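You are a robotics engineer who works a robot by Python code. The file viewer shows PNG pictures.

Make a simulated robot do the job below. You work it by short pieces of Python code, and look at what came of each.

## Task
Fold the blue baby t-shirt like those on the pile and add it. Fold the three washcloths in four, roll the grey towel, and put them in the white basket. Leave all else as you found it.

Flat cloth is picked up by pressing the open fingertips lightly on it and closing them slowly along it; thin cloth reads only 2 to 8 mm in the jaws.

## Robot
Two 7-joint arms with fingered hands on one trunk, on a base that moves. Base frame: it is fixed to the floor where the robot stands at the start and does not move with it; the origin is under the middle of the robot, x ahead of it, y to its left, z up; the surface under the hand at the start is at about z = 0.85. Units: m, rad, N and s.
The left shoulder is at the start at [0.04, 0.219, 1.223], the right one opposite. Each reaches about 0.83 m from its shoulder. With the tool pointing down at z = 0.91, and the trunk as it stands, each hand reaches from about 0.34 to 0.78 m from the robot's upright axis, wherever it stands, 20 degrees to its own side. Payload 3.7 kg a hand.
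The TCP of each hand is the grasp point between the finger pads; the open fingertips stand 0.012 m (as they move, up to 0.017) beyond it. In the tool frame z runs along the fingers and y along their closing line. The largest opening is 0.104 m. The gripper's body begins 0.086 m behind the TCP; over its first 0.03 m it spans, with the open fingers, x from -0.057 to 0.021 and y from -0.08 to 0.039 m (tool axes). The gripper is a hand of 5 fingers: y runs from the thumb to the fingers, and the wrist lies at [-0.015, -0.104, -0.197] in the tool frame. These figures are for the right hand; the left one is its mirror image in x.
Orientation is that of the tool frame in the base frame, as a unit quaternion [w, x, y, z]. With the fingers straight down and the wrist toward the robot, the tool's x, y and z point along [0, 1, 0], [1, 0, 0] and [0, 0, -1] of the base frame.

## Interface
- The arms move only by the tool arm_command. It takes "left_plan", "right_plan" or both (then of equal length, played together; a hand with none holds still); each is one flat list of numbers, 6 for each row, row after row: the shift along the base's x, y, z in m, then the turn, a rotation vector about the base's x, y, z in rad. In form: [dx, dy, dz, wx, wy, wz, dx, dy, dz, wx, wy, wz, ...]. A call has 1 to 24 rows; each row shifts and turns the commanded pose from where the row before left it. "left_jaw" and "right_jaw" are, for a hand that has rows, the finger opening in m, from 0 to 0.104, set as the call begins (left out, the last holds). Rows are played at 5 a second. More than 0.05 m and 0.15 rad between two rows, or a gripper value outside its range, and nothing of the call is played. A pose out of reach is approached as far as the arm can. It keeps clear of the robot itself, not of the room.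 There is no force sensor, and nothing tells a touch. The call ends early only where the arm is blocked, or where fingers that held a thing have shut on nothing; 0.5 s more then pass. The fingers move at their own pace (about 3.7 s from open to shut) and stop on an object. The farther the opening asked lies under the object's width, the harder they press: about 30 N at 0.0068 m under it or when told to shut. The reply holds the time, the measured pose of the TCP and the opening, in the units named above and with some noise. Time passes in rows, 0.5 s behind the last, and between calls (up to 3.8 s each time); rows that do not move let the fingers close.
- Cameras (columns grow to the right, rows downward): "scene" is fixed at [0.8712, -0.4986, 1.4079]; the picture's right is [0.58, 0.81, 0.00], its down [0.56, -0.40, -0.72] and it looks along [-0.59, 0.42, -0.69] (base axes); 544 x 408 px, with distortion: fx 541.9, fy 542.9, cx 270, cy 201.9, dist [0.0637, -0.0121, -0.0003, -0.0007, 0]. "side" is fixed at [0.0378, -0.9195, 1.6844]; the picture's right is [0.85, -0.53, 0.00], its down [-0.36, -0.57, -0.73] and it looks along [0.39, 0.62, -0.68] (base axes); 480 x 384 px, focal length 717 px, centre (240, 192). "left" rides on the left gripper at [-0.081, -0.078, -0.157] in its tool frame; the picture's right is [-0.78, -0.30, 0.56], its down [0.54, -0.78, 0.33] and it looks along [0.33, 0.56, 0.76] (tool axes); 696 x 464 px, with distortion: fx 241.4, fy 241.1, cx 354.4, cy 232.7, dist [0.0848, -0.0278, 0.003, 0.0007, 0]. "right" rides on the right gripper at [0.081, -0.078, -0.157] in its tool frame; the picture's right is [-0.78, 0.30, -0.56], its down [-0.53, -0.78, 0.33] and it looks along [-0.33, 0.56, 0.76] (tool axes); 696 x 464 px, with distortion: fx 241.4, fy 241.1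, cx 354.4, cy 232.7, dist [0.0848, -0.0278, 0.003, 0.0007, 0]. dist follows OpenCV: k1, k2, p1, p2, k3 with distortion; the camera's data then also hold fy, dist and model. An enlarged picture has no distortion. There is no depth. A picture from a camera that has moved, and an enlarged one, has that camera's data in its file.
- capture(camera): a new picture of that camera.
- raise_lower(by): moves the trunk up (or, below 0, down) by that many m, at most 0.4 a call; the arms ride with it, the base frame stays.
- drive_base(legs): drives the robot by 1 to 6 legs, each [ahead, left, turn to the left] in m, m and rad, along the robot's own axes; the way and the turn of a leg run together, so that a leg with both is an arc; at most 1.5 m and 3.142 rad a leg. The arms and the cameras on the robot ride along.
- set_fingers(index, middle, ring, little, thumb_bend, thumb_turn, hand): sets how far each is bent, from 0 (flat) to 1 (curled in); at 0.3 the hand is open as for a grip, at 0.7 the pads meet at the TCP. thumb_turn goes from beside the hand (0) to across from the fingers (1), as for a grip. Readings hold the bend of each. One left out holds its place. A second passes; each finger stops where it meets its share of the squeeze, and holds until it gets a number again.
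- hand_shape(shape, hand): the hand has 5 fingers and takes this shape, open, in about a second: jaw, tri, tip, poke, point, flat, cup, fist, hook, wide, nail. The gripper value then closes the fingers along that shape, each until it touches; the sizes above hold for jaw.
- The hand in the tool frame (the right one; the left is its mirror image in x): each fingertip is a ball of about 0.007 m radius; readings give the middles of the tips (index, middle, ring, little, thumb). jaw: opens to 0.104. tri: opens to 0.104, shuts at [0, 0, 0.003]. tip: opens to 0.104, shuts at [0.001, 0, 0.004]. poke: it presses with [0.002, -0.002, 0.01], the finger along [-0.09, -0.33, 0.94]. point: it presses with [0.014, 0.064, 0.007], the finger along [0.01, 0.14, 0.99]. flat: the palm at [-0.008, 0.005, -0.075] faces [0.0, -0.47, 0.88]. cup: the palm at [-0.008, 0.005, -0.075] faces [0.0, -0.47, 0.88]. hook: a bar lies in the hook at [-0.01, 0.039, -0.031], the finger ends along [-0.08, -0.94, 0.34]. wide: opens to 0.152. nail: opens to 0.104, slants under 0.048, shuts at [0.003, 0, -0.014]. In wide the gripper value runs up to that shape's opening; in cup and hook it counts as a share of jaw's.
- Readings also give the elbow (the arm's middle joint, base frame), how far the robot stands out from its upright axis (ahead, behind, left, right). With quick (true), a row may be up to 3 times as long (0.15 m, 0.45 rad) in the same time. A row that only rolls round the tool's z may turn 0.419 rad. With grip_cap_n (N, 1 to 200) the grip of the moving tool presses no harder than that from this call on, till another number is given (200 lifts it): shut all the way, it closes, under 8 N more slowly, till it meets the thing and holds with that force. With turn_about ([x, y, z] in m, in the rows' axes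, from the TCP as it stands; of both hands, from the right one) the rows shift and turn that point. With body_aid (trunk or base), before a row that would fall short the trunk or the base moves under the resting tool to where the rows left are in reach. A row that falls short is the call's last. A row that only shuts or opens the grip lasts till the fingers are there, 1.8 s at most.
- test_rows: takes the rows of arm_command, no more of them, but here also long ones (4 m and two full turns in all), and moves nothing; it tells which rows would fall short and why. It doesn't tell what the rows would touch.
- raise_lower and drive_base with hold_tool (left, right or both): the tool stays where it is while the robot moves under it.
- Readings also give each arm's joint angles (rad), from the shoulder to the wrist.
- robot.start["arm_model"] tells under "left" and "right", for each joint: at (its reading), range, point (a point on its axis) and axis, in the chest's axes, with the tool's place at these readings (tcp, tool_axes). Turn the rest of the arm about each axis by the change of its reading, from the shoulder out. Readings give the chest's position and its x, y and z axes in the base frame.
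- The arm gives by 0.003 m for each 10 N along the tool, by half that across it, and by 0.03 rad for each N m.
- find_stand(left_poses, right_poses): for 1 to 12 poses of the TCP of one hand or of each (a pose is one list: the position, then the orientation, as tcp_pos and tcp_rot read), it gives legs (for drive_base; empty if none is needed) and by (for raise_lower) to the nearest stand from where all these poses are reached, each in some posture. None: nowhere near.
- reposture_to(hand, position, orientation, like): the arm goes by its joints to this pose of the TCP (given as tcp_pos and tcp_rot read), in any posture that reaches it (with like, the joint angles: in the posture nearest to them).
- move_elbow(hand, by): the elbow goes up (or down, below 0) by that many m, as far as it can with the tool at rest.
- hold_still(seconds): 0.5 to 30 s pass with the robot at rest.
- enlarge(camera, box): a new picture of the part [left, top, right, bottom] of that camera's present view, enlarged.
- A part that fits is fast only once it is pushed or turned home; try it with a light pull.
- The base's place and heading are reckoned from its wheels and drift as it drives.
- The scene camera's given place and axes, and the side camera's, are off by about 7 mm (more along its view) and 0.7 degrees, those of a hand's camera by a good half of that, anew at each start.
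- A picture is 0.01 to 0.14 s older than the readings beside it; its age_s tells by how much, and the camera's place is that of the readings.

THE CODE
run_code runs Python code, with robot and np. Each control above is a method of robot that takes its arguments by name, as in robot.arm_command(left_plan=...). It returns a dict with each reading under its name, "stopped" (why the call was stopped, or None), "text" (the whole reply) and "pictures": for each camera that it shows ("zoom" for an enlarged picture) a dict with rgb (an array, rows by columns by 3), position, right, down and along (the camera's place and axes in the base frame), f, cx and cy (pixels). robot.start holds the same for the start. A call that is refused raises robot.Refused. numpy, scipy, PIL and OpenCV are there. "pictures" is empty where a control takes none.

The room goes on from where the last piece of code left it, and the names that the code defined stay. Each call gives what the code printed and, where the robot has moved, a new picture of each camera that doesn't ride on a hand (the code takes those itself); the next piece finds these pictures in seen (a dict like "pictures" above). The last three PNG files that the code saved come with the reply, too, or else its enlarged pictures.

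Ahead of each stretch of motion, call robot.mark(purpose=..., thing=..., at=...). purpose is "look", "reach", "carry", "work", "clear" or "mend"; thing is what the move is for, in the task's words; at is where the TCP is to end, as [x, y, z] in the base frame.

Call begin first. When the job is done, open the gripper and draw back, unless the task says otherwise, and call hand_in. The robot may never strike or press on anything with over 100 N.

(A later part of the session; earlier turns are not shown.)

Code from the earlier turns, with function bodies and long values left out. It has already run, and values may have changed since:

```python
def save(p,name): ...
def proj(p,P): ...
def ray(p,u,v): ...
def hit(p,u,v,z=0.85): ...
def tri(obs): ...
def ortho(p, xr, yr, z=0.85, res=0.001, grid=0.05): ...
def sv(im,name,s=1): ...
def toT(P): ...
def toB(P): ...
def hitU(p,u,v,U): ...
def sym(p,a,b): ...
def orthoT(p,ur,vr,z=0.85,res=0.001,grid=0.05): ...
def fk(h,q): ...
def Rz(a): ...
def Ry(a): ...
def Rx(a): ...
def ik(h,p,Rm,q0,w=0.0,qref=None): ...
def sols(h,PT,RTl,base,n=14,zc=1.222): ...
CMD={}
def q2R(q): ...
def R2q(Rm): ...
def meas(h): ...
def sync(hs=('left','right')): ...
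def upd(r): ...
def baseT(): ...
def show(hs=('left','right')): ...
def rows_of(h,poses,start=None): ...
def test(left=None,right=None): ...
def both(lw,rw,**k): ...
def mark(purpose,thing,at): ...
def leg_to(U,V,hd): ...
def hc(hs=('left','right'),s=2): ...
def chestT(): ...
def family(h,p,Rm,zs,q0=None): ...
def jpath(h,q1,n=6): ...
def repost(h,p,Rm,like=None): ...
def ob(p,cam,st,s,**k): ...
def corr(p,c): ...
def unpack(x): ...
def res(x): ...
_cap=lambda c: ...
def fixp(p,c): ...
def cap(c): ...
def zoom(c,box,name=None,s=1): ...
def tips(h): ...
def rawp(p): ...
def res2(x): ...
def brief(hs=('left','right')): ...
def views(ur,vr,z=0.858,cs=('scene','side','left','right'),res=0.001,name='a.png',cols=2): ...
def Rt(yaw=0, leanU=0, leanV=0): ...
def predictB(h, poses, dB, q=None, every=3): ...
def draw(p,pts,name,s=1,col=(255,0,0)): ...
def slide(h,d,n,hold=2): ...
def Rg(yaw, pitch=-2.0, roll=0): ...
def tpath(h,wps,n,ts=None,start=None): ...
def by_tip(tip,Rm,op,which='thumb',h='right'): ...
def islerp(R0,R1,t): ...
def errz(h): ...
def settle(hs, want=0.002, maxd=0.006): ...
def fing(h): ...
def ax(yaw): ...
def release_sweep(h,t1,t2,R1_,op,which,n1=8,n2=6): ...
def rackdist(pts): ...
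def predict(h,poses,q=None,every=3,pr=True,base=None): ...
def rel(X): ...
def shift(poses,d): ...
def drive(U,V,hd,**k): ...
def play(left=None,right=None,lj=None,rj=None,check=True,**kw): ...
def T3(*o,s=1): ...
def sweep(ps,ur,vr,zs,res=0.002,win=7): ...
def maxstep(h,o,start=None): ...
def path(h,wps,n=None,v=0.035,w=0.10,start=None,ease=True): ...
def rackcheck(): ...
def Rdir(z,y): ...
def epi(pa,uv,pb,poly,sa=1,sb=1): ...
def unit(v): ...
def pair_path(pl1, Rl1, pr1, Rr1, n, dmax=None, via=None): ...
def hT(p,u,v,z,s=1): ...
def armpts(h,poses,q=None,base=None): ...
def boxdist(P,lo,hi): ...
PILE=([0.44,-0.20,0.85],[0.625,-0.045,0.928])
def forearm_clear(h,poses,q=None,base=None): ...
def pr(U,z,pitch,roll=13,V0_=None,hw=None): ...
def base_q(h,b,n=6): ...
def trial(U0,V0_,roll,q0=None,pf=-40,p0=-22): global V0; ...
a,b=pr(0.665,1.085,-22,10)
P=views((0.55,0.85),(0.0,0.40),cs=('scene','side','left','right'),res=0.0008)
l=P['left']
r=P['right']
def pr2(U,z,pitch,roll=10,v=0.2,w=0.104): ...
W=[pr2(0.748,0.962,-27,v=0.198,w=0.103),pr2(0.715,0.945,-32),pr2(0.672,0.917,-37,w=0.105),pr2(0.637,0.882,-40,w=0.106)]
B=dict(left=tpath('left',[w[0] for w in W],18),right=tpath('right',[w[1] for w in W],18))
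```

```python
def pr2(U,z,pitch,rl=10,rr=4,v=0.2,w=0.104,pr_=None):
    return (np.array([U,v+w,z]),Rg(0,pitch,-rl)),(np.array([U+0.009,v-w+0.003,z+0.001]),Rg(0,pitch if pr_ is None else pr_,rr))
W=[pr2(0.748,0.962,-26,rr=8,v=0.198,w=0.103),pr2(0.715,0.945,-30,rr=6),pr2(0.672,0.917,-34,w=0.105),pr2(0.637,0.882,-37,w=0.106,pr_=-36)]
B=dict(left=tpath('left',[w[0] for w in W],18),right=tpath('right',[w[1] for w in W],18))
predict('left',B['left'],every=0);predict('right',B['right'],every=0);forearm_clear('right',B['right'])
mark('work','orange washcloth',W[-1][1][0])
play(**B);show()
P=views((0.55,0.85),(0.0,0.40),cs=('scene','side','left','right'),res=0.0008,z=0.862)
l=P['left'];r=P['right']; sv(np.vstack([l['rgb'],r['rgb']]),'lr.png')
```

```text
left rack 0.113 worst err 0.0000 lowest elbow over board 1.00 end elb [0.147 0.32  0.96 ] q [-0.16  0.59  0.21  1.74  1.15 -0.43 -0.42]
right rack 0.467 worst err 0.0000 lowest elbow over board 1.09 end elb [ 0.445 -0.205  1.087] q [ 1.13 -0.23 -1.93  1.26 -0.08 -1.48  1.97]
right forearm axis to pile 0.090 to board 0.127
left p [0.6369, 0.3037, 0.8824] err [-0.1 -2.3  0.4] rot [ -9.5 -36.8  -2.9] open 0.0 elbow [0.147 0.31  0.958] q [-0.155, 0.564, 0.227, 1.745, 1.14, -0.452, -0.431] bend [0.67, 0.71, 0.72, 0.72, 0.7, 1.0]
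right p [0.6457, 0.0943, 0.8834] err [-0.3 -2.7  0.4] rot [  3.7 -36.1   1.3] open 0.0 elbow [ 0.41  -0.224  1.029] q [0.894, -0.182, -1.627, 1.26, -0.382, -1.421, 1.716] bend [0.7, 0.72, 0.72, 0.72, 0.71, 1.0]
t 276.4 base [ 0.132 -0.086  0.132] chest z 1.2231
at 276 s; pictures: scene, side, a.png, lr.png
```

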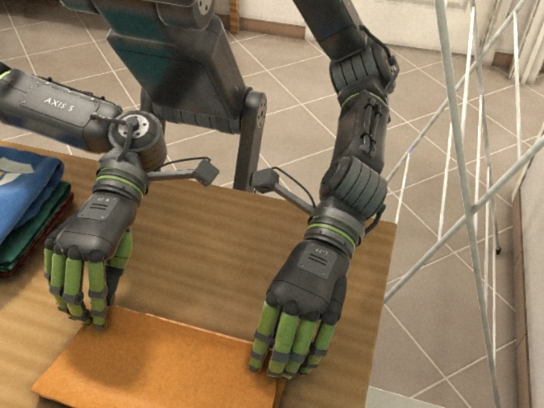

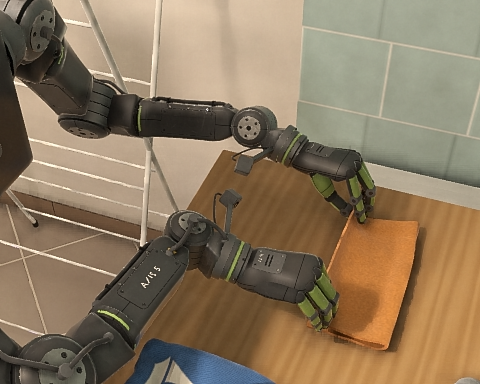

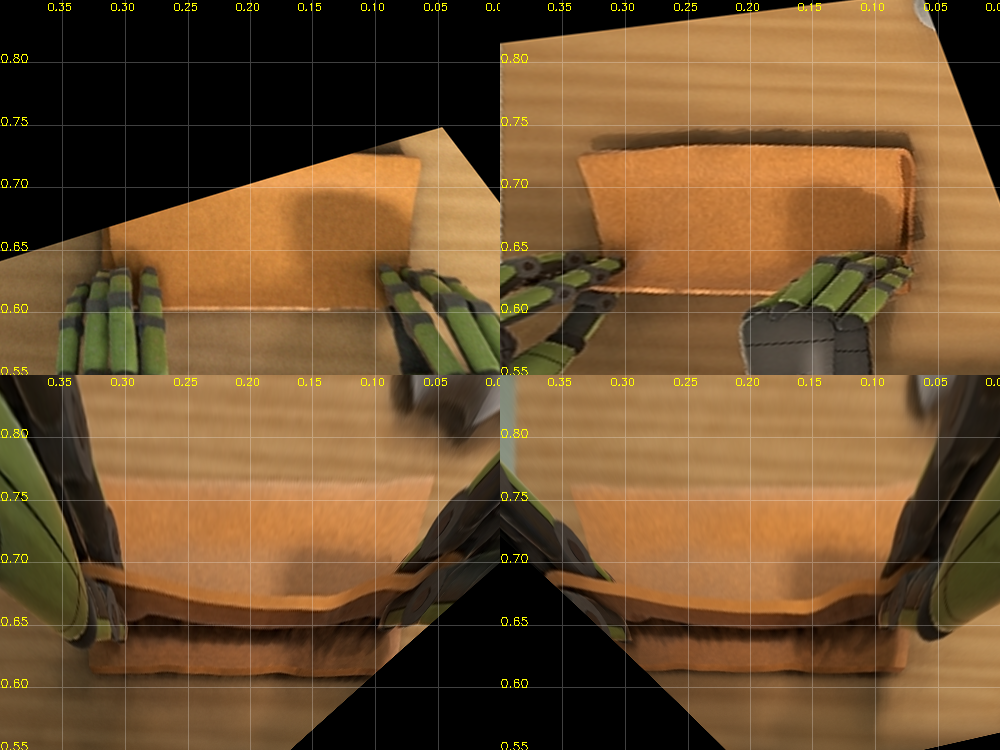

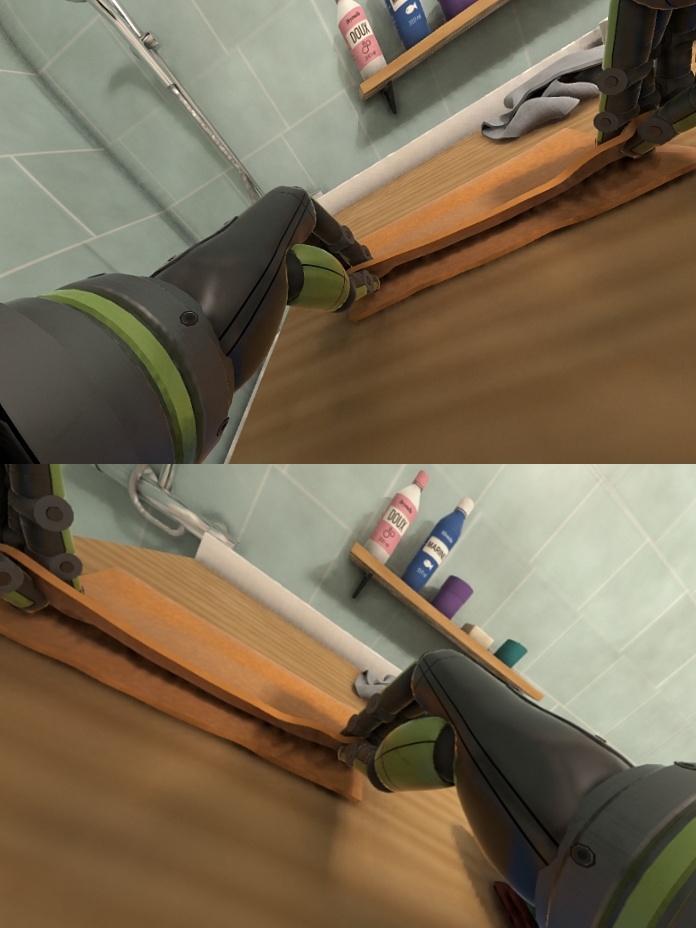

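```python
def rel(h,sg):
    p,Rm=CMD[h]
    o=[(p+np.array(d),Rm) for d in [(0,0,0.001),(0,0,0.002),(-0.001,0,0.004),(-0.003,0.001*sg,0.006),(-0.010,0.003*sg,0.008),(-0.020,0.006*sg,0.011),(-0.030,0.008*sg,0.018)]]
    return o
L=rel('left',1);R_=rel('right',-1)
L+=tpath('left',[([0.60,0.315,0.935],Rg(0,-33,-10)),([0.63,0.33,1.03],Rg(0,-25,-10))],8,start=L[-1])
R_+=tpath('right',[([0.615,0.09,0.935],Rg(3,-30,4)),([0.635,0.11,1.02],Rg(25,-15,4))],8,start=R_[-1])
predict('left',L,every=0);predict('right',R_,every=0);forearm_clear('right',R_)
mark('clear','orange washcloth',R_[-1][0])
play(left=L,right=R_,lj=0.03,rj=0.03);show()
P=views((0.55,0.80),(0.0,0.40),cs=('scene','side','left','right'),res=0.0008,z=0.862)
```

```text
left rack 0.069 worst err 0.0000 lowest elbow over board 9.00 end elb [0.197 0.384 1.018] q [ 0.05  0.85  0.34  1.95  1.02 -1.02  0.1 ]
right rack 0.447 worst err 0.0000 lowest elbow over board 1.03 end elb [ 0.466 -0.261  1.109] q [ 1.18 -0.05 -1.27  1.55  0.41 -1.31  1.05]
right forearm axis to pile 0.074 to board 0.128
left p [0.6301, 0.3277, 1.0301] err [ 0.1 -2.3  0.1] rot [ -9.6 -24.8  -2.2] open 0.0309 elbow [0.195 0.379 1.02 ] q [0.044, 0.852, 0.342, 1.958, 1.012, -1.025, 0.108] bend [0.58, 0.58, 0.58, 0.58, 0.58, 1.0]
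right p [0.6364, 0.1076, 1.0195] err [ 1.4 -2.4 -0.5] rot [  7.2 -13.8  24.9] open 0.0324 elbow [ 0.483 -0.276  1.162] q [1.37, -0.014, -1.478, 1.546, 0.553, -1.222, 1.248] bend [0.58, 0.58, 0.59, 0.59, 0.57, 1.0]
t 280.5 base [ 0.132 -0.086  0.132] chest z 1.2225
at 281 s; pictures: scene, side, a.png
```

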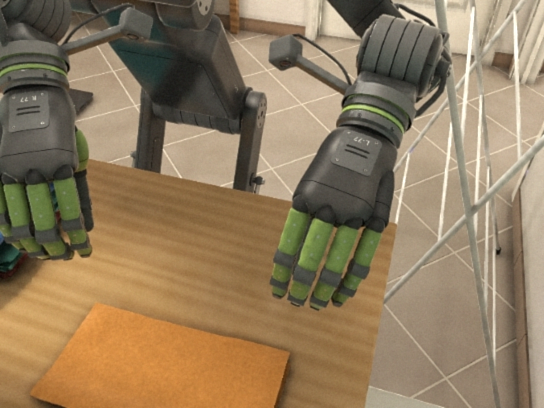

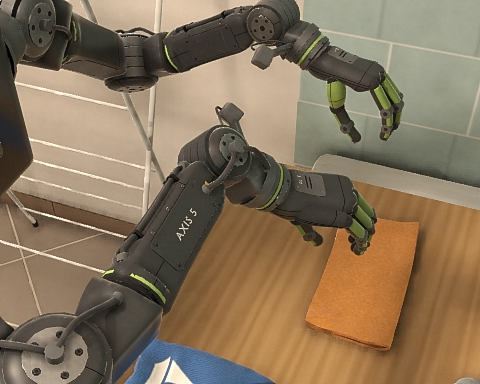

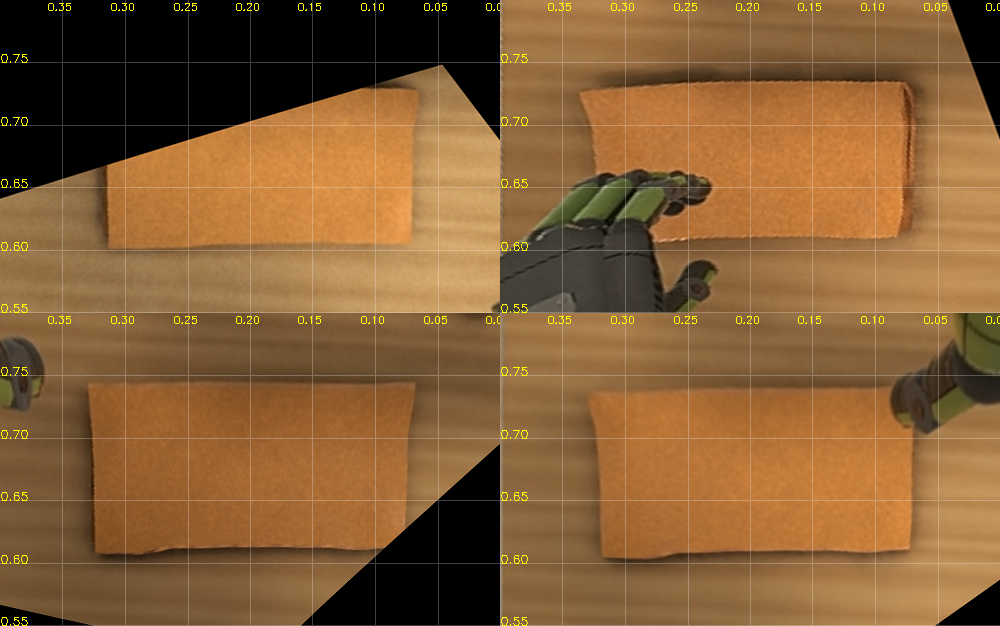

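```python
print(rackcheck())
b=(0.192,-0.066,0);o,Rc=chestT();dB=np.array([b[0]-o[0],b[1]-o[1],0])
sl=(CMD['left'][0]+dB,CMD['left'][1]);sr=(CMD['right'][0]+dB,CMD['right'][1])
g0=by_tip([0.672,0.120,0.869],Rg(-90,7),0.044,'thumb','left');print(g0[0])
L=tpath('left',[([0.68,0.22,0.99],Rg(-45,-8,-4)),(g0[0]+[0,0,0.04],g0[1]),g0],20,start=sl)
q=predict('left',L,every=4,base=b)
L2=tpath('left',[([0.672,0.112,0.87],Rg(-90,18)),([0.672,0.135,0.93],Rg(-90,5)),([0.672,0.20,0.95],Rg(-90,-12)),([0.672,0.278,0.885],Rg(-90,-28)),([0.672,0.34,0.89],Rg(-90,-20))],24,start=g0)
q=predict('left',L2,q=q,every=4,base=b)
R_=tpath('right',[([0.66,-0.08,1.08],Rg(70,-15))],20,start=sr)
qr=predict('right',R_,every=0,base=b)
R2=tpath('right',[([0.672,0.12,0.98],Rg(85,-20)),([0.672,0.205,0.875],Rg(90,-20))],20,start=R_[-1])
qr=predict('right',R2,q=qr,every=0,base=b)
```

```text
rack corr 0.898
None
[0.672 0.09  0.868]
0 [0.688 0.332 1.028] elb [0.262 0.403 1.025] q [ 0.06  0.88  0.31  1.94  1.09 -1.05  0.05] e 0.0000
4 [0.683 0.267 1.009] elb [0.31  0.407 1.045] q [ 0.32  0.92  0.03  1.83  1.32 -1.23 -0.23] e 0.0000
8 [0.677 0.171 0.966] elb [0.386 0.364 1.039] q [ 0.63  0.74 -0.34  1.69  1.37 -1.49 -0.62] e 0.0000
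12 [0.672 0.09  0.906] elb [0.439 0.303 1.032] q [ 0.77  0.52 -0.63  1.53  1.27 -1.61 -0.94] e 0.0000
16 [0.672 0.09  0.878] elb [0.432 0.3   1.023] q [ 0.73  0.51 -0.65  1.49  1.25 -1.56 -0.99] e 0.0000
19 [0.672 0.09  0.868] elb [0.43  0.299 1.02 ] q [ 0.72  0.51 -0.65  1.47  1.24 -1.54 -1.01] e 0.0000
left rack 0.133 worst err 0.0000 lowest elbow over board 1.02 end elb [0.43  0.299 1.02 ] q [ 0.72  0.51 -0.65  1.47  1.24 -1.54 -1.01]
0 [0.672 0.093 0.868] elb [0.433 0.298 1.023] q [ 0.74  0.51 -0.68  1.48  1.21 -1.56 -0.98] e 0.0000
4 [0.672 0.108 0.87 ] elb [0.441 0.298 1.031] q [ 0.78  0.51 -0.74  1.49  1.13 -1.62 -0.93] e 0.0000
8 [0.672 0.127 0.916] elb [0.434 0.321 1.042] q [ 0.78  0.58 -0.61  1.53  1.3  -1.65 -0.98] e 0.0000
12 [0.672 0.182 0.948] elb [0.408 0.352 1.046] q [ 0.72  0.69 -0.38  1.41  1.59 -1.68 -1.2 ] e 0.0000
16 [0.672 0.258 0.896] elb [0.407 0.351 1.045] q [ 0.71  0.68 -0.26  0.86  1.77 -1.8  -1.69] e 0.0000
20 [0.672 0.314 0.886] elb [0.44  0.35  1.083] q [ 0.91  0.68 -0.34  0.44  1.68 -1.91 -1.97] e 0.0000
23 [0.672 0.34  0.89 ] elb [0.439 0.358 1.093] q [ 0.94  0.72 -0.38  0.45  1.63 -1.89 -1.97] e 0.0000
left rack 0.204 worst err 0.0000 lowest elbow over board 1.02 end elb [0.439 0.358 1.093] q [ 0.94  0.72 -0.38  0.45  1.63 -1.89 -1.97]
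right rack 0.542 worst err 0.0000 lowest elbow over board 1.16 end elb [ 0.478 -0.48   1.199] q [ 1.46  0.73 -1.36  1.87  1.64 -0.82 -0.13]
right rack 0.603 worst err 0.0000 lowest elbow over board 1.08 end elb [ 0.495 -0.175  1.083] q [ 1.07 -0.29 -1.3   0.63  1.84 -0.75 -1.14]
at 281 s; pictures: none, as the robot has not moved
```

```python
def guard(h,poses,minrack=0.095):
    A,q=armpts(h,poses);rd=min(rackdist(p) for p in A)
    seg=np.concatenate([A[:,3]*(1-t)+A[:,5]*t for t in np.linspace(0,1,8)])
    dp=boxdist(seg,*PILE).min();db=boxdist(seg,[0.36,-0.625,0.8],[1.0,0.40,0.853]).min()
    print(h,'rack %.3f pile %.3f board %.3f'%(rd,dp,db),'end elb',A[-1,3].round(2),'q',q.round(2))
    if rd<minrack or dp<0.07 or db<0.075: raise RuntimeError('too close')
def go(left=None,right=None,**k):
    if left is not None: guard('left',left)
    if right is not None: guard('right',right)
    return play(left=left,right=right,**k)
mark('reach','orange washcloth',g0[0])
drive(0.19,-0.07,0)
L=tpath('left',[([0.68,0.21,0.985],Rg(-48,-8,-4)),(g0[0]+[0,0,0.03],g0[1])],19)
R_=tpath('right',[([0.66,-0.09,1.08],Rg(65,-15))],13)
go(L,R_,lj=0.044);show()
P=views((0.55,0.80),(0.0,0.40),cs=('scene','side','left','right'),res=0.0008,z=0.86)
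sv(P['left']['rgb'],'l.png')
```

```text
left rack 0.133 pile 0.286 board 0.177 end elb [0.44 0.3  1.03] q [ 0.77  0.52 -0.65  1.52  1.27 -1.59 -0.95]
right rack 0.546 pile 0.240 board 0.310 end elb [ 0.47 -0.49  1.2 ] q [ 1.47  0.78 -1.37  1.93  1.54 -0.8   0.01]
left p [0.6704, 0.0893, 0.899] err [-1.6 -1.   0.6] rot [  5.5   5.4 -89.8] open 0.0438 elbow [0.433 0.306 1.035] q [0.777, 0.541, -0.665, 1.527, 1.295, -1.573, -0.949] bend [0.53, 0.53, 0.53, 0.53, 0.53, 1.0]
right p [0.6583, -0.0908, 1.0816] err [-1.7 -0.8  1.6] rot [  8.7 -13.5  64.5] open 0.0324 elbow [ 0.469 -0.493  1.206] q [1.489, 0.775, -1.389, 1.934, 1.536, -0.796, 0.03] bend [0.58, 0.58, 0.59, 0.59, 0.57, 1.0]
t 287.1 base [ 0.189 -0.065  0.189] chest z 1.2216
at 287 s; pictures: scene, side, a.png, l.png
```

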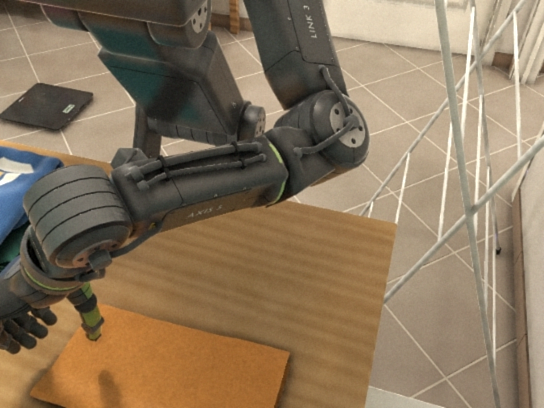

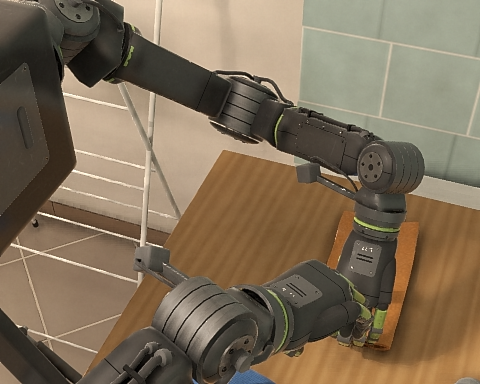

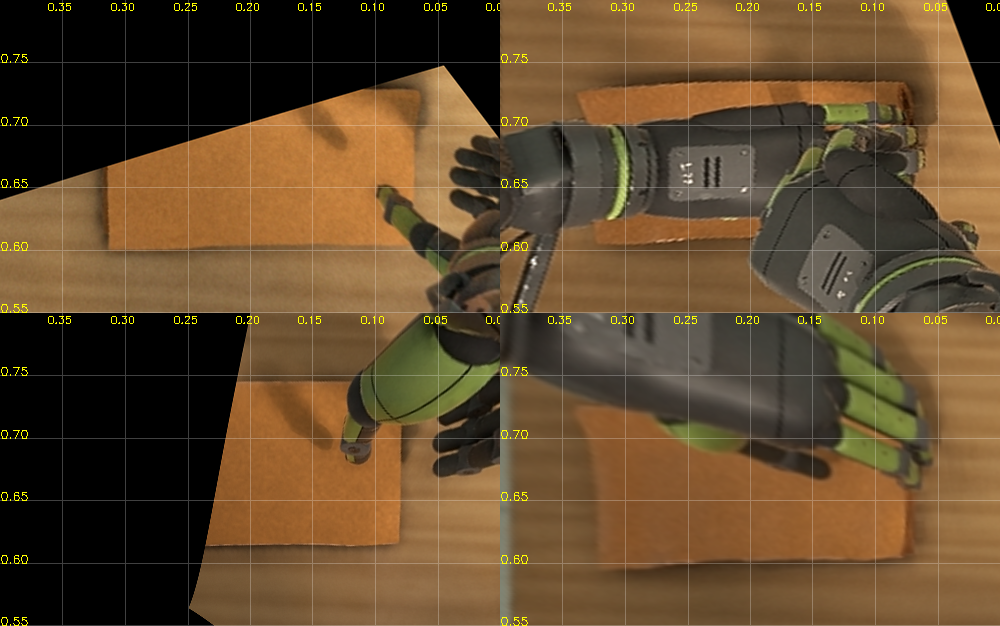

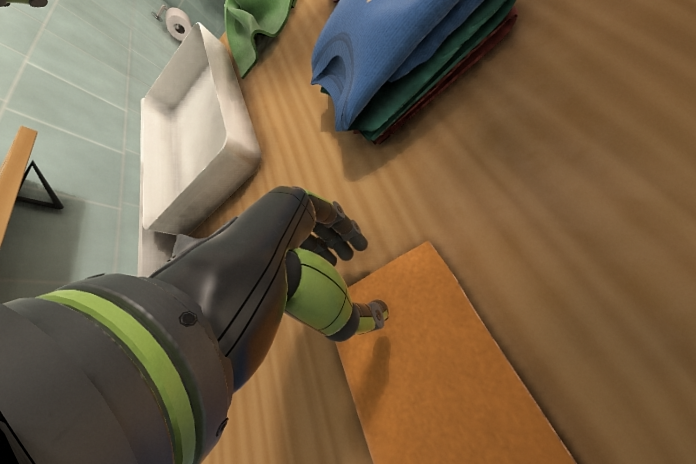

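```python
T0=np.array([0.670,0.123,0.8675])
g0=by_tip(T0,Rg(-90,7),0.044,'thumb','left')
go(left=path('left',[g0],n=5));settle(['left']);brief()
print(tips('left'),errz('left'))
l=cap('left');sv(l['rgb'],'l.png')
```

```text
left rack 0.207 pile 0.270 board 0.171 end elb [0.43 0.31 1.02] q [ 0.74  0.53 -0.68  1.47  1.27 -1.52 -1.01]
left cmd [0.67, 0.0934, 0.8669] err [-0.9 -1.1  2.4] rot [-0.3 -0.1 -0.1] open 0.0441 tipz [0.862, 0.8618, 0.866, 0.877, 0.8696] [0.53, 0.53, 0.53, 0.53, 0.53, 1.0]
right cmd [0.66, -0.09, 1.08] err [-1.9 -0.9  1.8] rot [ 0.3 -0.1  0. ] open 0.0324 tipz [1.0841, 1.0838, 1.0872, 1.1, 1.073] [0.58, 0.58, 0.59, 0.59, 0.57, 1.0]
[[0.663 0.064 0.862]
 [0.68  0.063 0.862]
 [0.697 0.063 0.866]
 [0.712 0.059 0.877]
 [0.669 0.123 0.87 ]] 0.002417507175527689
at 289 s; pictures: scene, side, l.png
```

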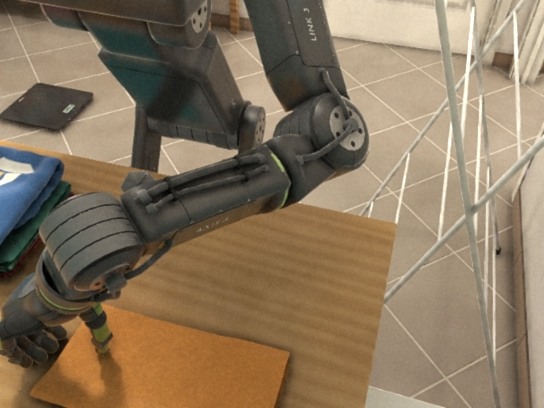

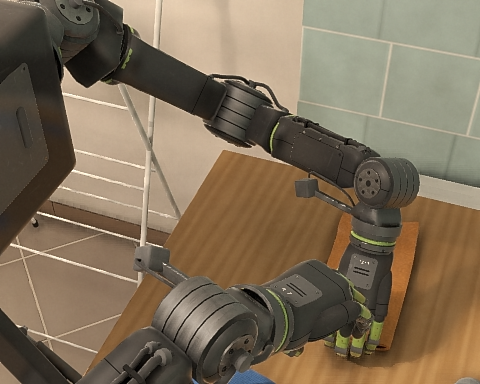

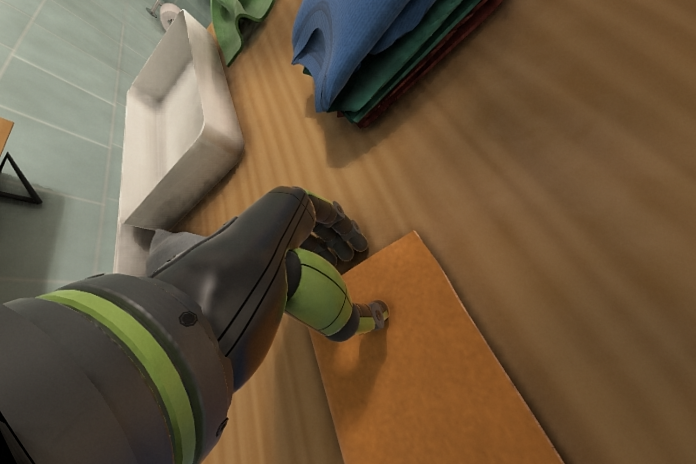

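```python
def scoop(h,T0,yaw,p0,p1,op0,op1=0.008,which='thumb',dz=0.0,hold=3,roll=0):
    n=int(np.ceil((op0-op1)/0.0056));o=[]
    for i in range(1,n+1):
        s=i/n;o.append(by_tip(np.array(T0)+[0,0,dz*s],Rg(yaw,p0+(p1-p0)*s,roll),op0+(op1-op0)*s,which,h))
    return o+[o[-1]]*hold
mark('work','orange washcloth',[0.67,0.11,0.868])
play(left=scoop('left',T0,-90,7,15,0.044,dz=0.0005),lj=0);brief()
print(tips('left'))
zl=zoom('left',[280,170,480,370],'zl.png')
zs=zoom('scene',[0,280,170,408],'zs.png')
```

```text
left cmd [0.67, 0.1111, 0.8679] err [-0.9 -0.5  2.4] rot [-0.4 -0.2 -0.1] open 0.0006 tipz [0.8649, 0.8626, 0.8676, 0.8802, 0.8693] [0.66, 0.7, 0.7, 0.7, 0.7, 1.0]
right cmd [0.66, -0.09, 1.08] err [-1.8 -0.1  1.6] rot [0.3 0.  0.1] open 0.0324 tipz [1.0839, 1.0836, 1.087, 1.0997, 1.0728] [0.58, 0.58, 0.59, 0.59, 0.57, 1.0]
[[0.665 0.098 0.865]
 [0.681 0.107 0.863]
 [0.697 0.107 0.868]
 [0.713 0.101 0.88 ]
 [0.668 0.117 0.869]]
at 291 s; pictures: scene, side, zl.png, zs.png
```

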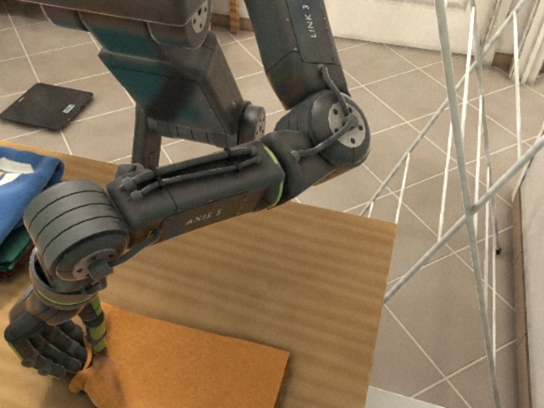

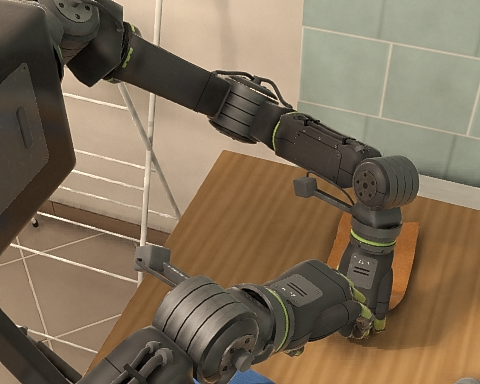

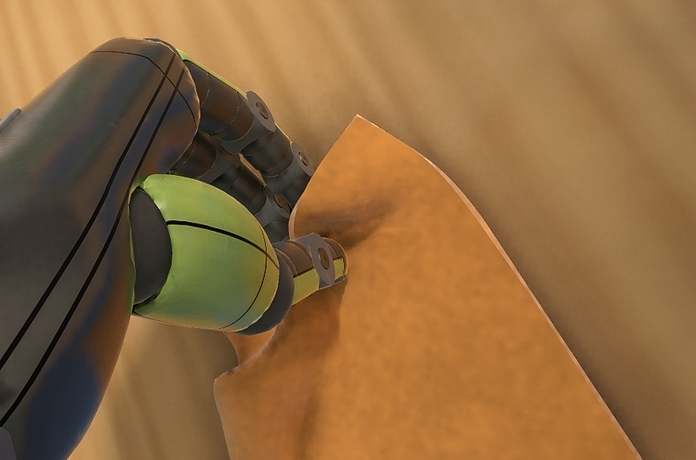

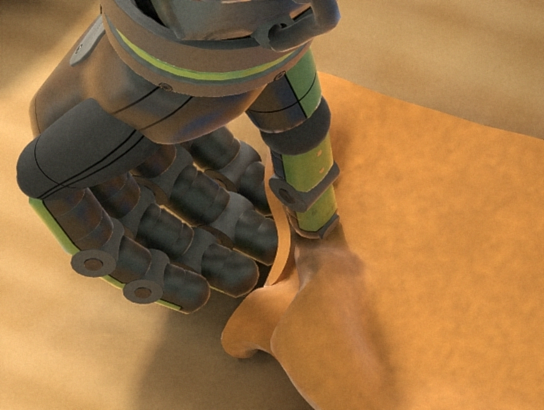

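```python
r=cap('right');uv=proj(r,toB([0.67,0.11,0.87]));print(uv)
zr=zoom('right',[uv[0]-60,uv[1]-40,uv[0]+60,uv[1]+40],'zr.png')
zs=zoom('scene',[45,330,135,400],'zs.png',1.3)
zd=zoom('side',[320,280,420,360],'zd.png',1.3)
```

```text
[265.885 223.836]
at 291 s; pictures: zr.png, zs.png, zd.png
```

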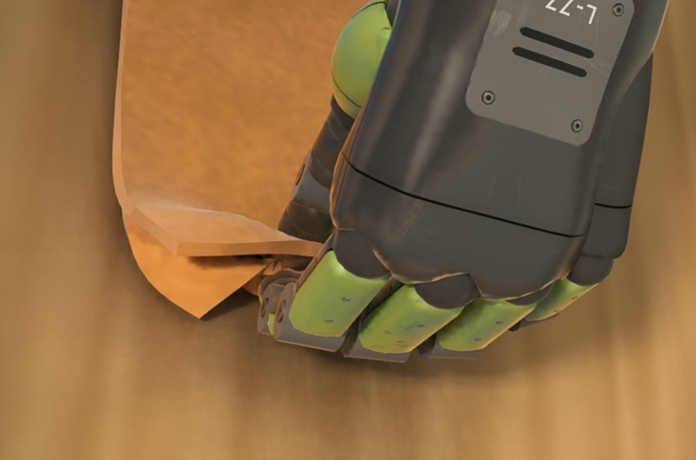

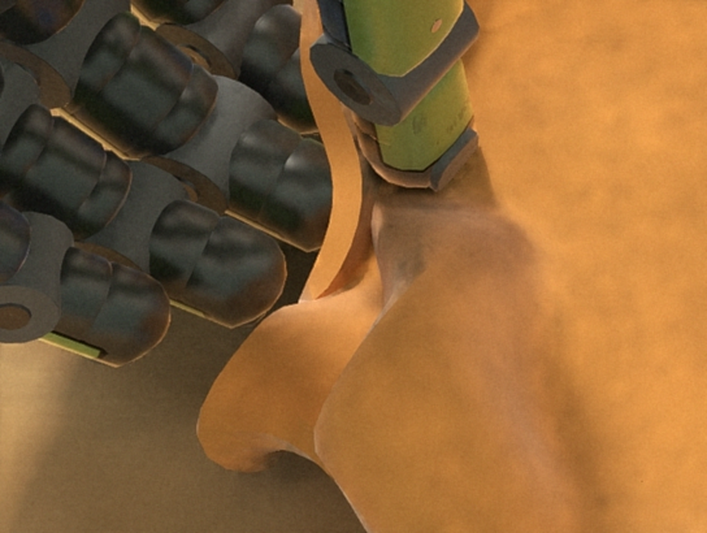

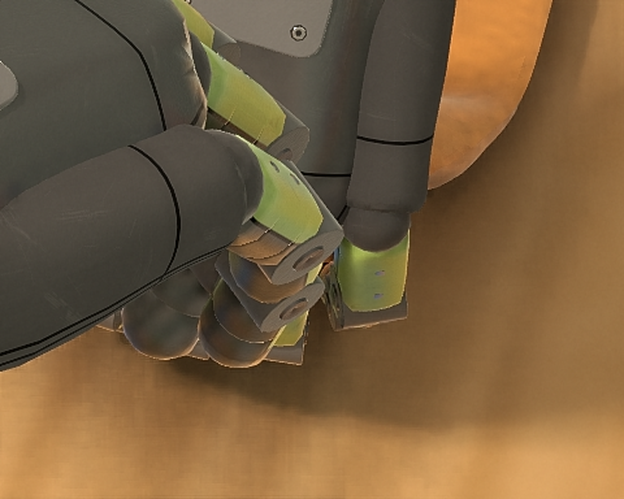

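```python
L=tpath('left',[([0.67,0.122,0.895],Rg(-90,11)),([0.67,0.155,0.928],Rg(-90,2))],8)
mark('work','orange washcloth',[0.67,0.285,0.89])
go(left=L);brief()
r=cap('right');uv=proj(r,toB([0.67,0.15,0.90]))
zr=zoom('right',[uv[0]-75,uv[1]-50,uv[0]+75,uv[1]+50],'zr.png')
zl=zoom('left',[280,170,580,464],'zl.png')
zs=zoom('scene',[40,260,240,408],'zs.png',1.3)
```

```text
left rack 0.207 pile 0.270 board 0.181 end elb [0.42 0.34 1.05] q [ 0.77  0.66 -0.54  1.49  1.45 -1.63 -1.08]
left cmd [0.67, 0.155, 0.928] err [-1.8  0.2 -0.1] rot [-0.  -0.2 -0.2] open 0.0003 tipz [0.9256, 0.9212, 0.9272, 0.9392, 0.925] [0.66, 0.69, 0.71, 0.71, 0.71, 1.0]
right cmd [0.66, -0.09, 1.08] err [-1.3 -0.1  1.2] rot [0.3 0.  0.1] open 0.0324 tipz [1.0835, 1.0832, 1.0866, 1.0993, 1.0724] [0.58, 0.58, 0.59, 0.59, 0.57, 1.0]
at 293 s; pictures: scene, side, zr.png, zl.png, zs.png
```

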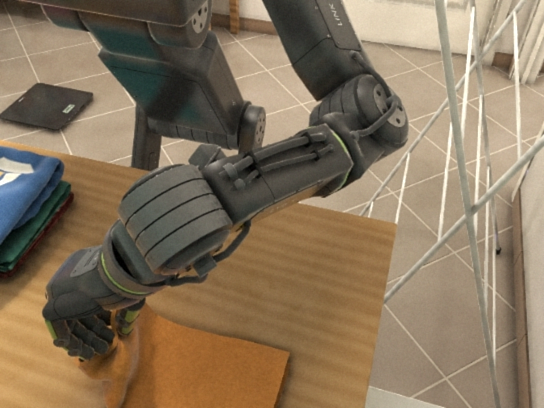

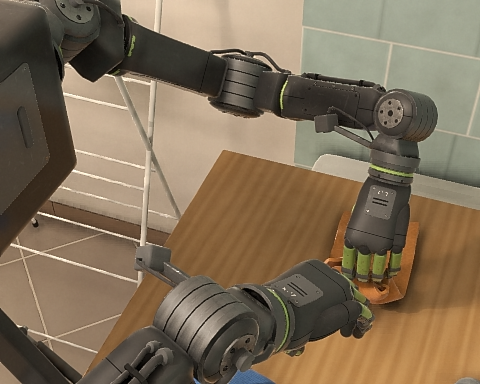

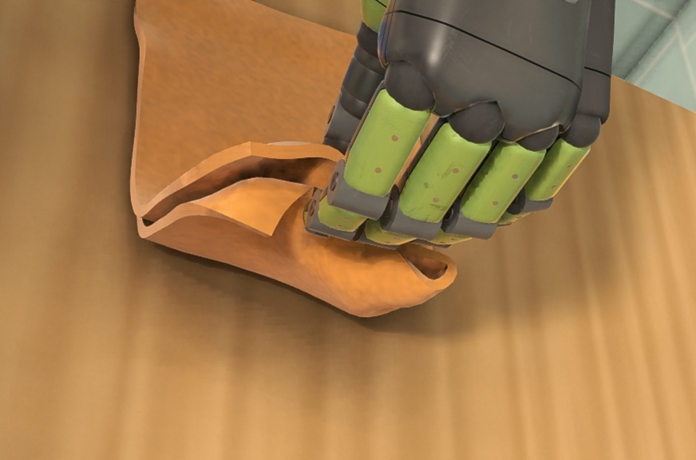

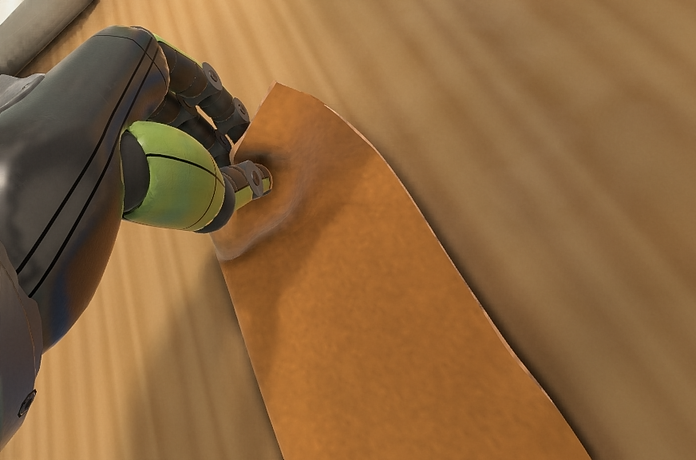

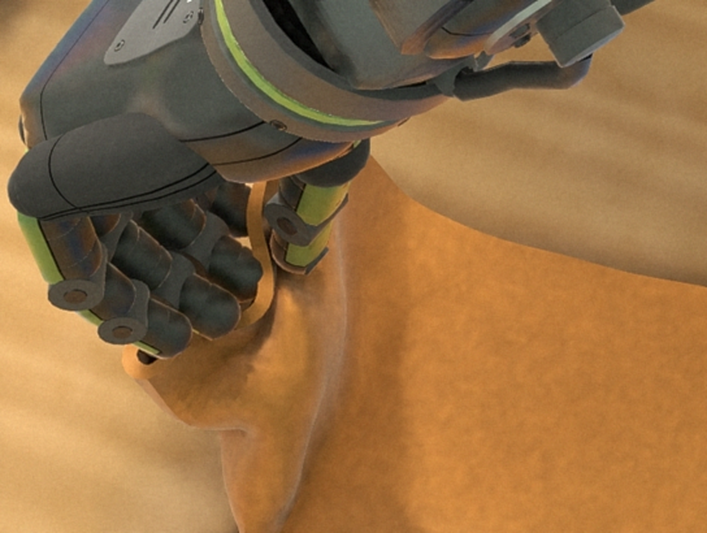

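```python
L=tpath('left',[([0.67,0.205,0.94],Rg(-90,-9)),([0.67,0.25,0.92],Rg(-90,-19,2)),([0.67,0.285,0.888],Rg(-90,-27,3))],14)
go(left=L);brief()
P=views((0.55,0.80),(0.05,0.40),cs=('scene','side','left','right'),res=0.0007,z=0.868)
r=P['right'];uv=proj(r,toB([0.67,0.26,0.88]))
zr=zoom('right',[uv[0]-60,uv[1]-40,uv[0]+60,uv[1]+40],'zr.png')
zd=zoom('side',[310,190,450,300],'zd.png',1.5)
```

```text
left rack 0.201 pile 0.375 board 0.177 end elb [0.4  0.36 1.05] q [ 0.73  0.72 -0.3   0.76  1.81 -1.8  -1.81]
left cmd [0.67, 0.285, 0.888] err [-1.  -0.2  0.3] rot [-0.2 -0.2  0.1] open 0.0 tipz [0.8929, 0.8852, 0.8907, 0.9034, 0.8851] [0.63, 0.68, 0.71, 0.71, 0.72, 1.0]
right cmd [0.66, -0.09, 1.08] err [-1.2  0.4  1.3] rot [0.3 0.  0.1] open 0.0324 tipz [1.0836, 1.0833, 1.0867, 1.0994, 1.0725] [0.58, 0.58, 0.59, 0.59, 0.57, 1.0]
at 296 s; pictures: scene, side, a.png, zr.png, zd.png
```

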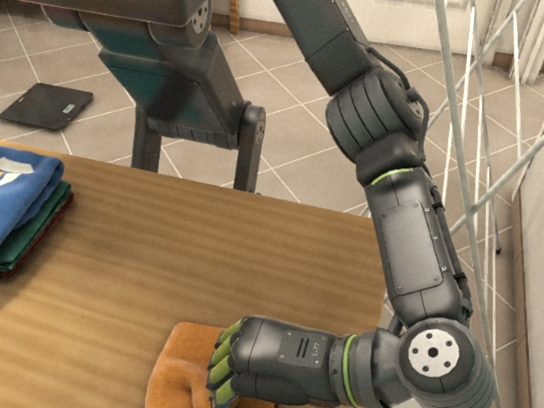

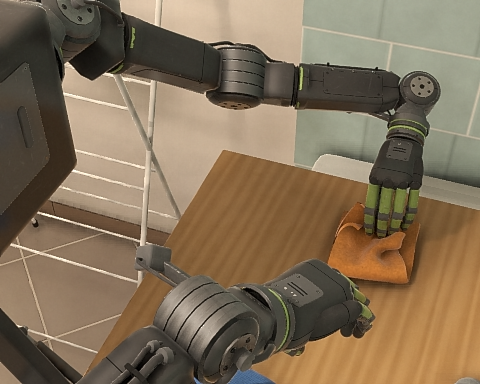

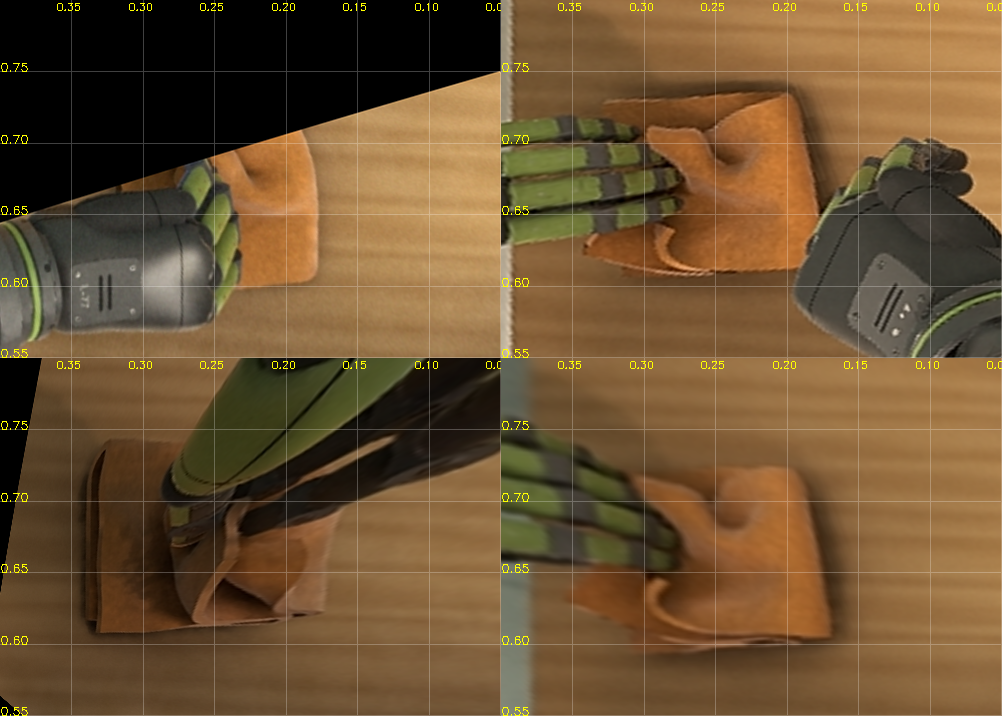

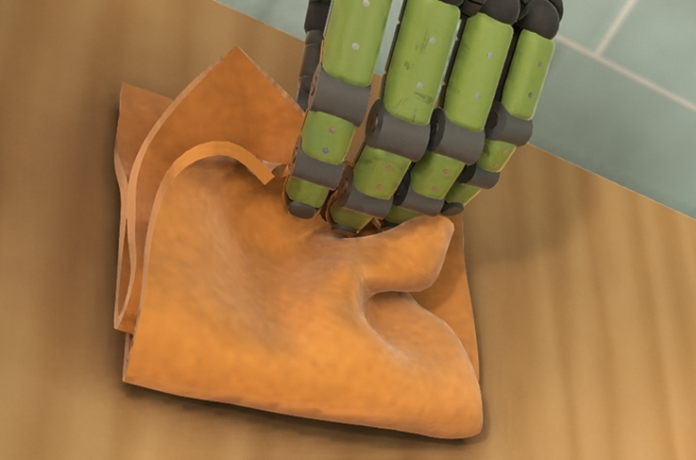

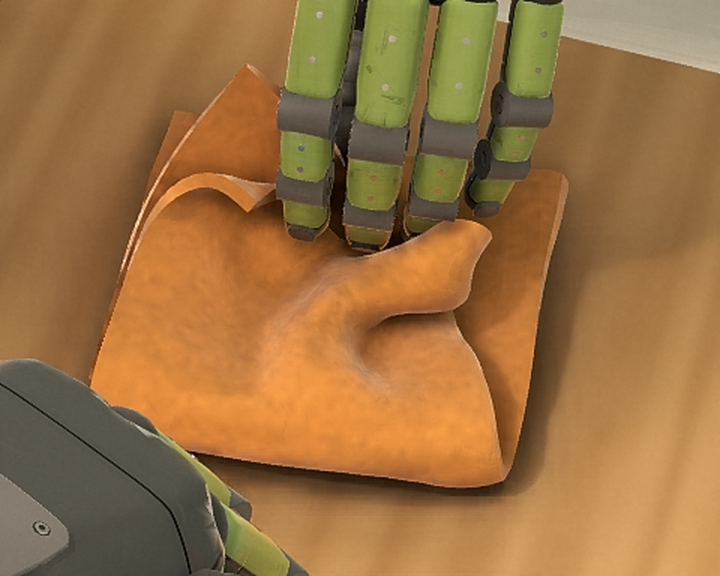

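```python
f0=fing('left');print(f0)
L=release_sweep('left',[f0[0],f0[1]+0.012,0.891],[f0[0],0.335,0.889],Rg(-90,-20,3),0.026,'fing',n1=6,n2=8)
L+=tpath('left',[([0.665,0.355,0.92],Rg(-88,-18,5)),([0.63,0.35,1.0],Rg(-70,-15,5))],7,start=L[-1])
mark('clear','orange washcloth',L[-1][0])
go(left=L,lj=0.026);brief()
P=views((0.55,0.80),(0.05,0.40),cs=('scene','side','left','right'),res=0.0007,z=0.868)
r=P['right'];uv=proj(r,toB([0.67,0.26,0.88]))
zr=zoom('right',[uv[0]-60,uv[1]-40,uv[0]+60,uv[1]+40],'zr.png')
zd=zoom('side',[310,190,450,300],'zd.png',1.5)
```

```text
[0.672 0.272 0.889]
left rack 0.148 pile 0.428 board 0.181 end elb [0.3  0.44 1.09] q [ 0.35  1.09  0.01  1.44  1.9  -1.52 -1.26]
left cmd [0.63, 0.35, 1.0] err [-1.4  0.5 -0.1] rot [-0.2  0.1  0.2] open 0.0282 tipz [1.0006, 1.0033, 1.0066, 1.0211, 0.9912] [0.6, 0.6, 0.6, 0.6, 0.59, 1.0]
right cmd [0.66, -0.09, 1.08] err [-1.4  0.3  1.3] rot [0.3 0.  0.1] open 0.0324 tipz [1.0836, 1.0833, 1.0867, 1.0994, 1.0725] [0.58, 0.58, 0.59, 0.59, 0.57, 1.0]
at 301 s; pictures: scene, side, a.png, zr.png, zd.png
```

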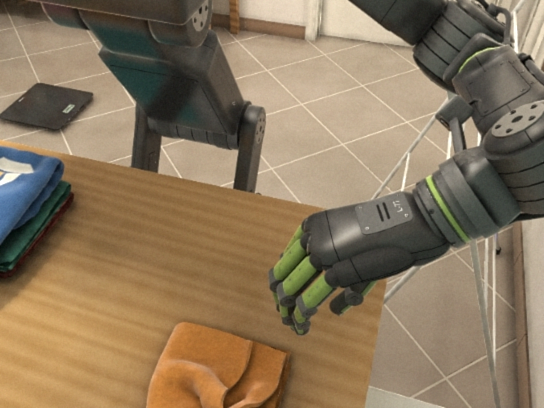

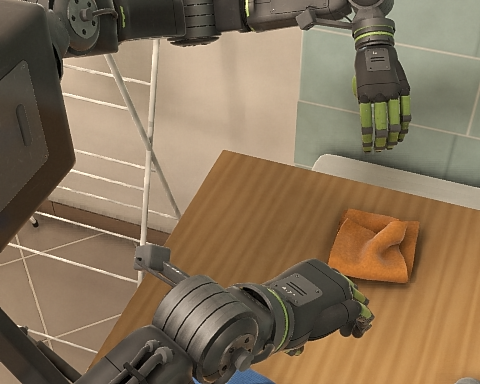

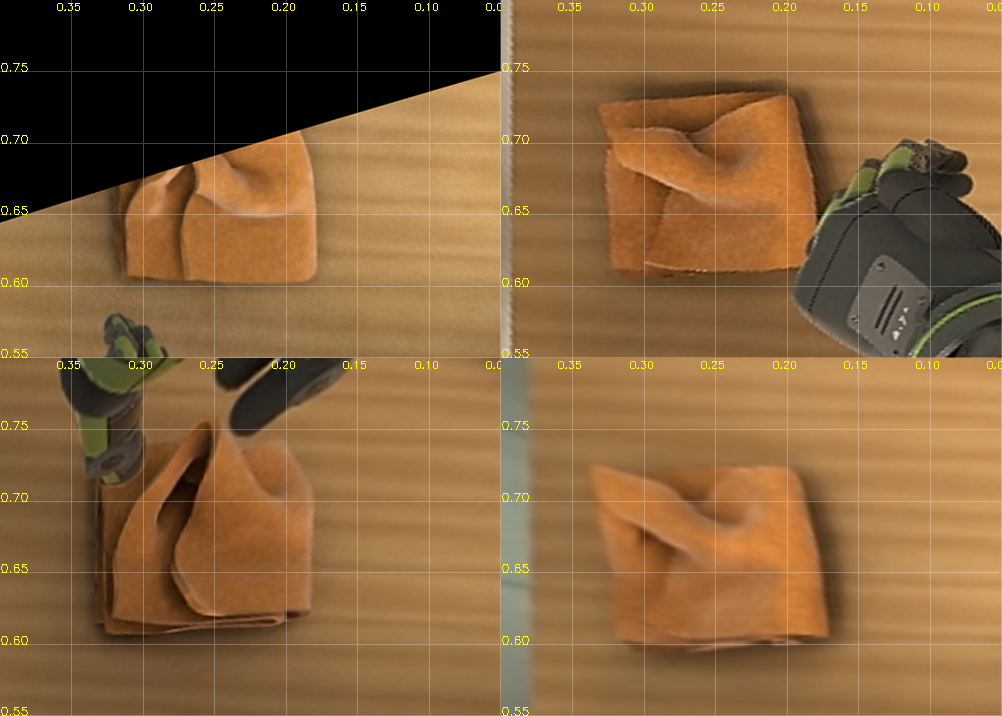

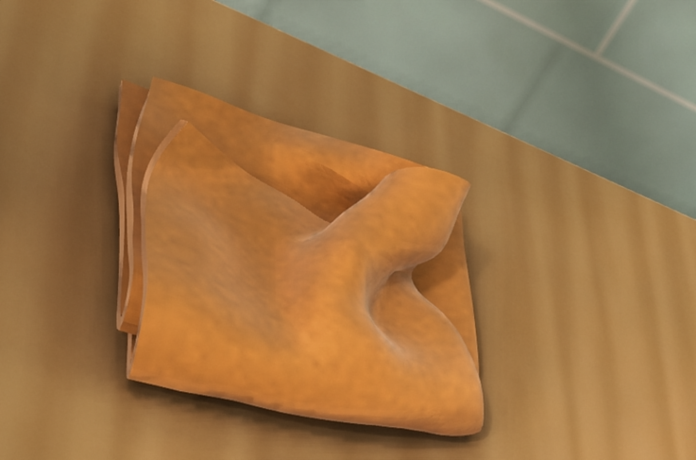

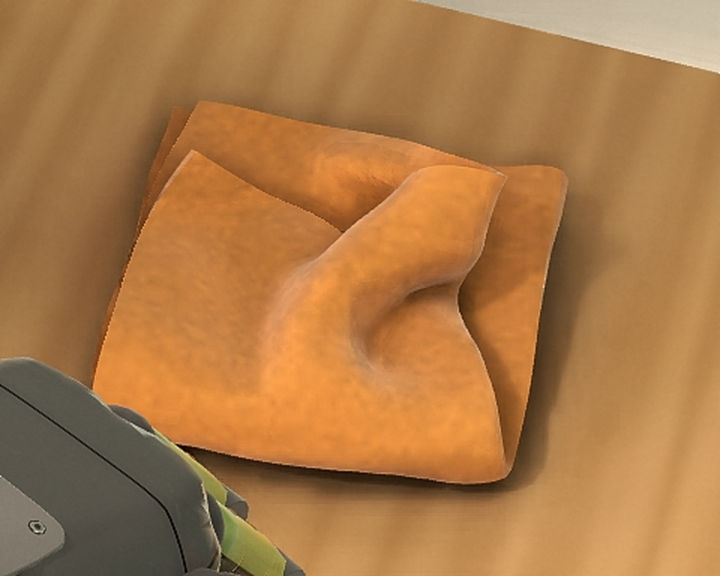

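```python
l=P['left'];uv=proj(l,toB([0.68,0.255,0.88]));print(uv)
zl=zoom('left',[uv[0]-75,uv[1]-50,uv[0]+75,uv[1]+50],'zl.png')
zs=zoom('scene',[140,300,300,408],'zs.png',1.3)
H=T3((zr,470,186),(zd,504/1.5,175/1.5))
H2=T3((zr,402,169),(zd,425/1.5,167/1.5))
C4=T3((zr,185,121),(zd,192/1.5,151/1.5))
C3=T3((zr,153,78),(zd,198/1.5,101/1.5))
```

```text
[398.072 251.693]
[0.713 0.295 0.893] [0.0004, 0.0004]
[0.689 0.299 0.886] [0.0006, 0.0006]
[0.617 0.3   0.867] [0.001, 0.001]
[0.609 0.344 0.847] [0.001, 0.001]
at 301 s; pictures: zl.png, zs.png
```

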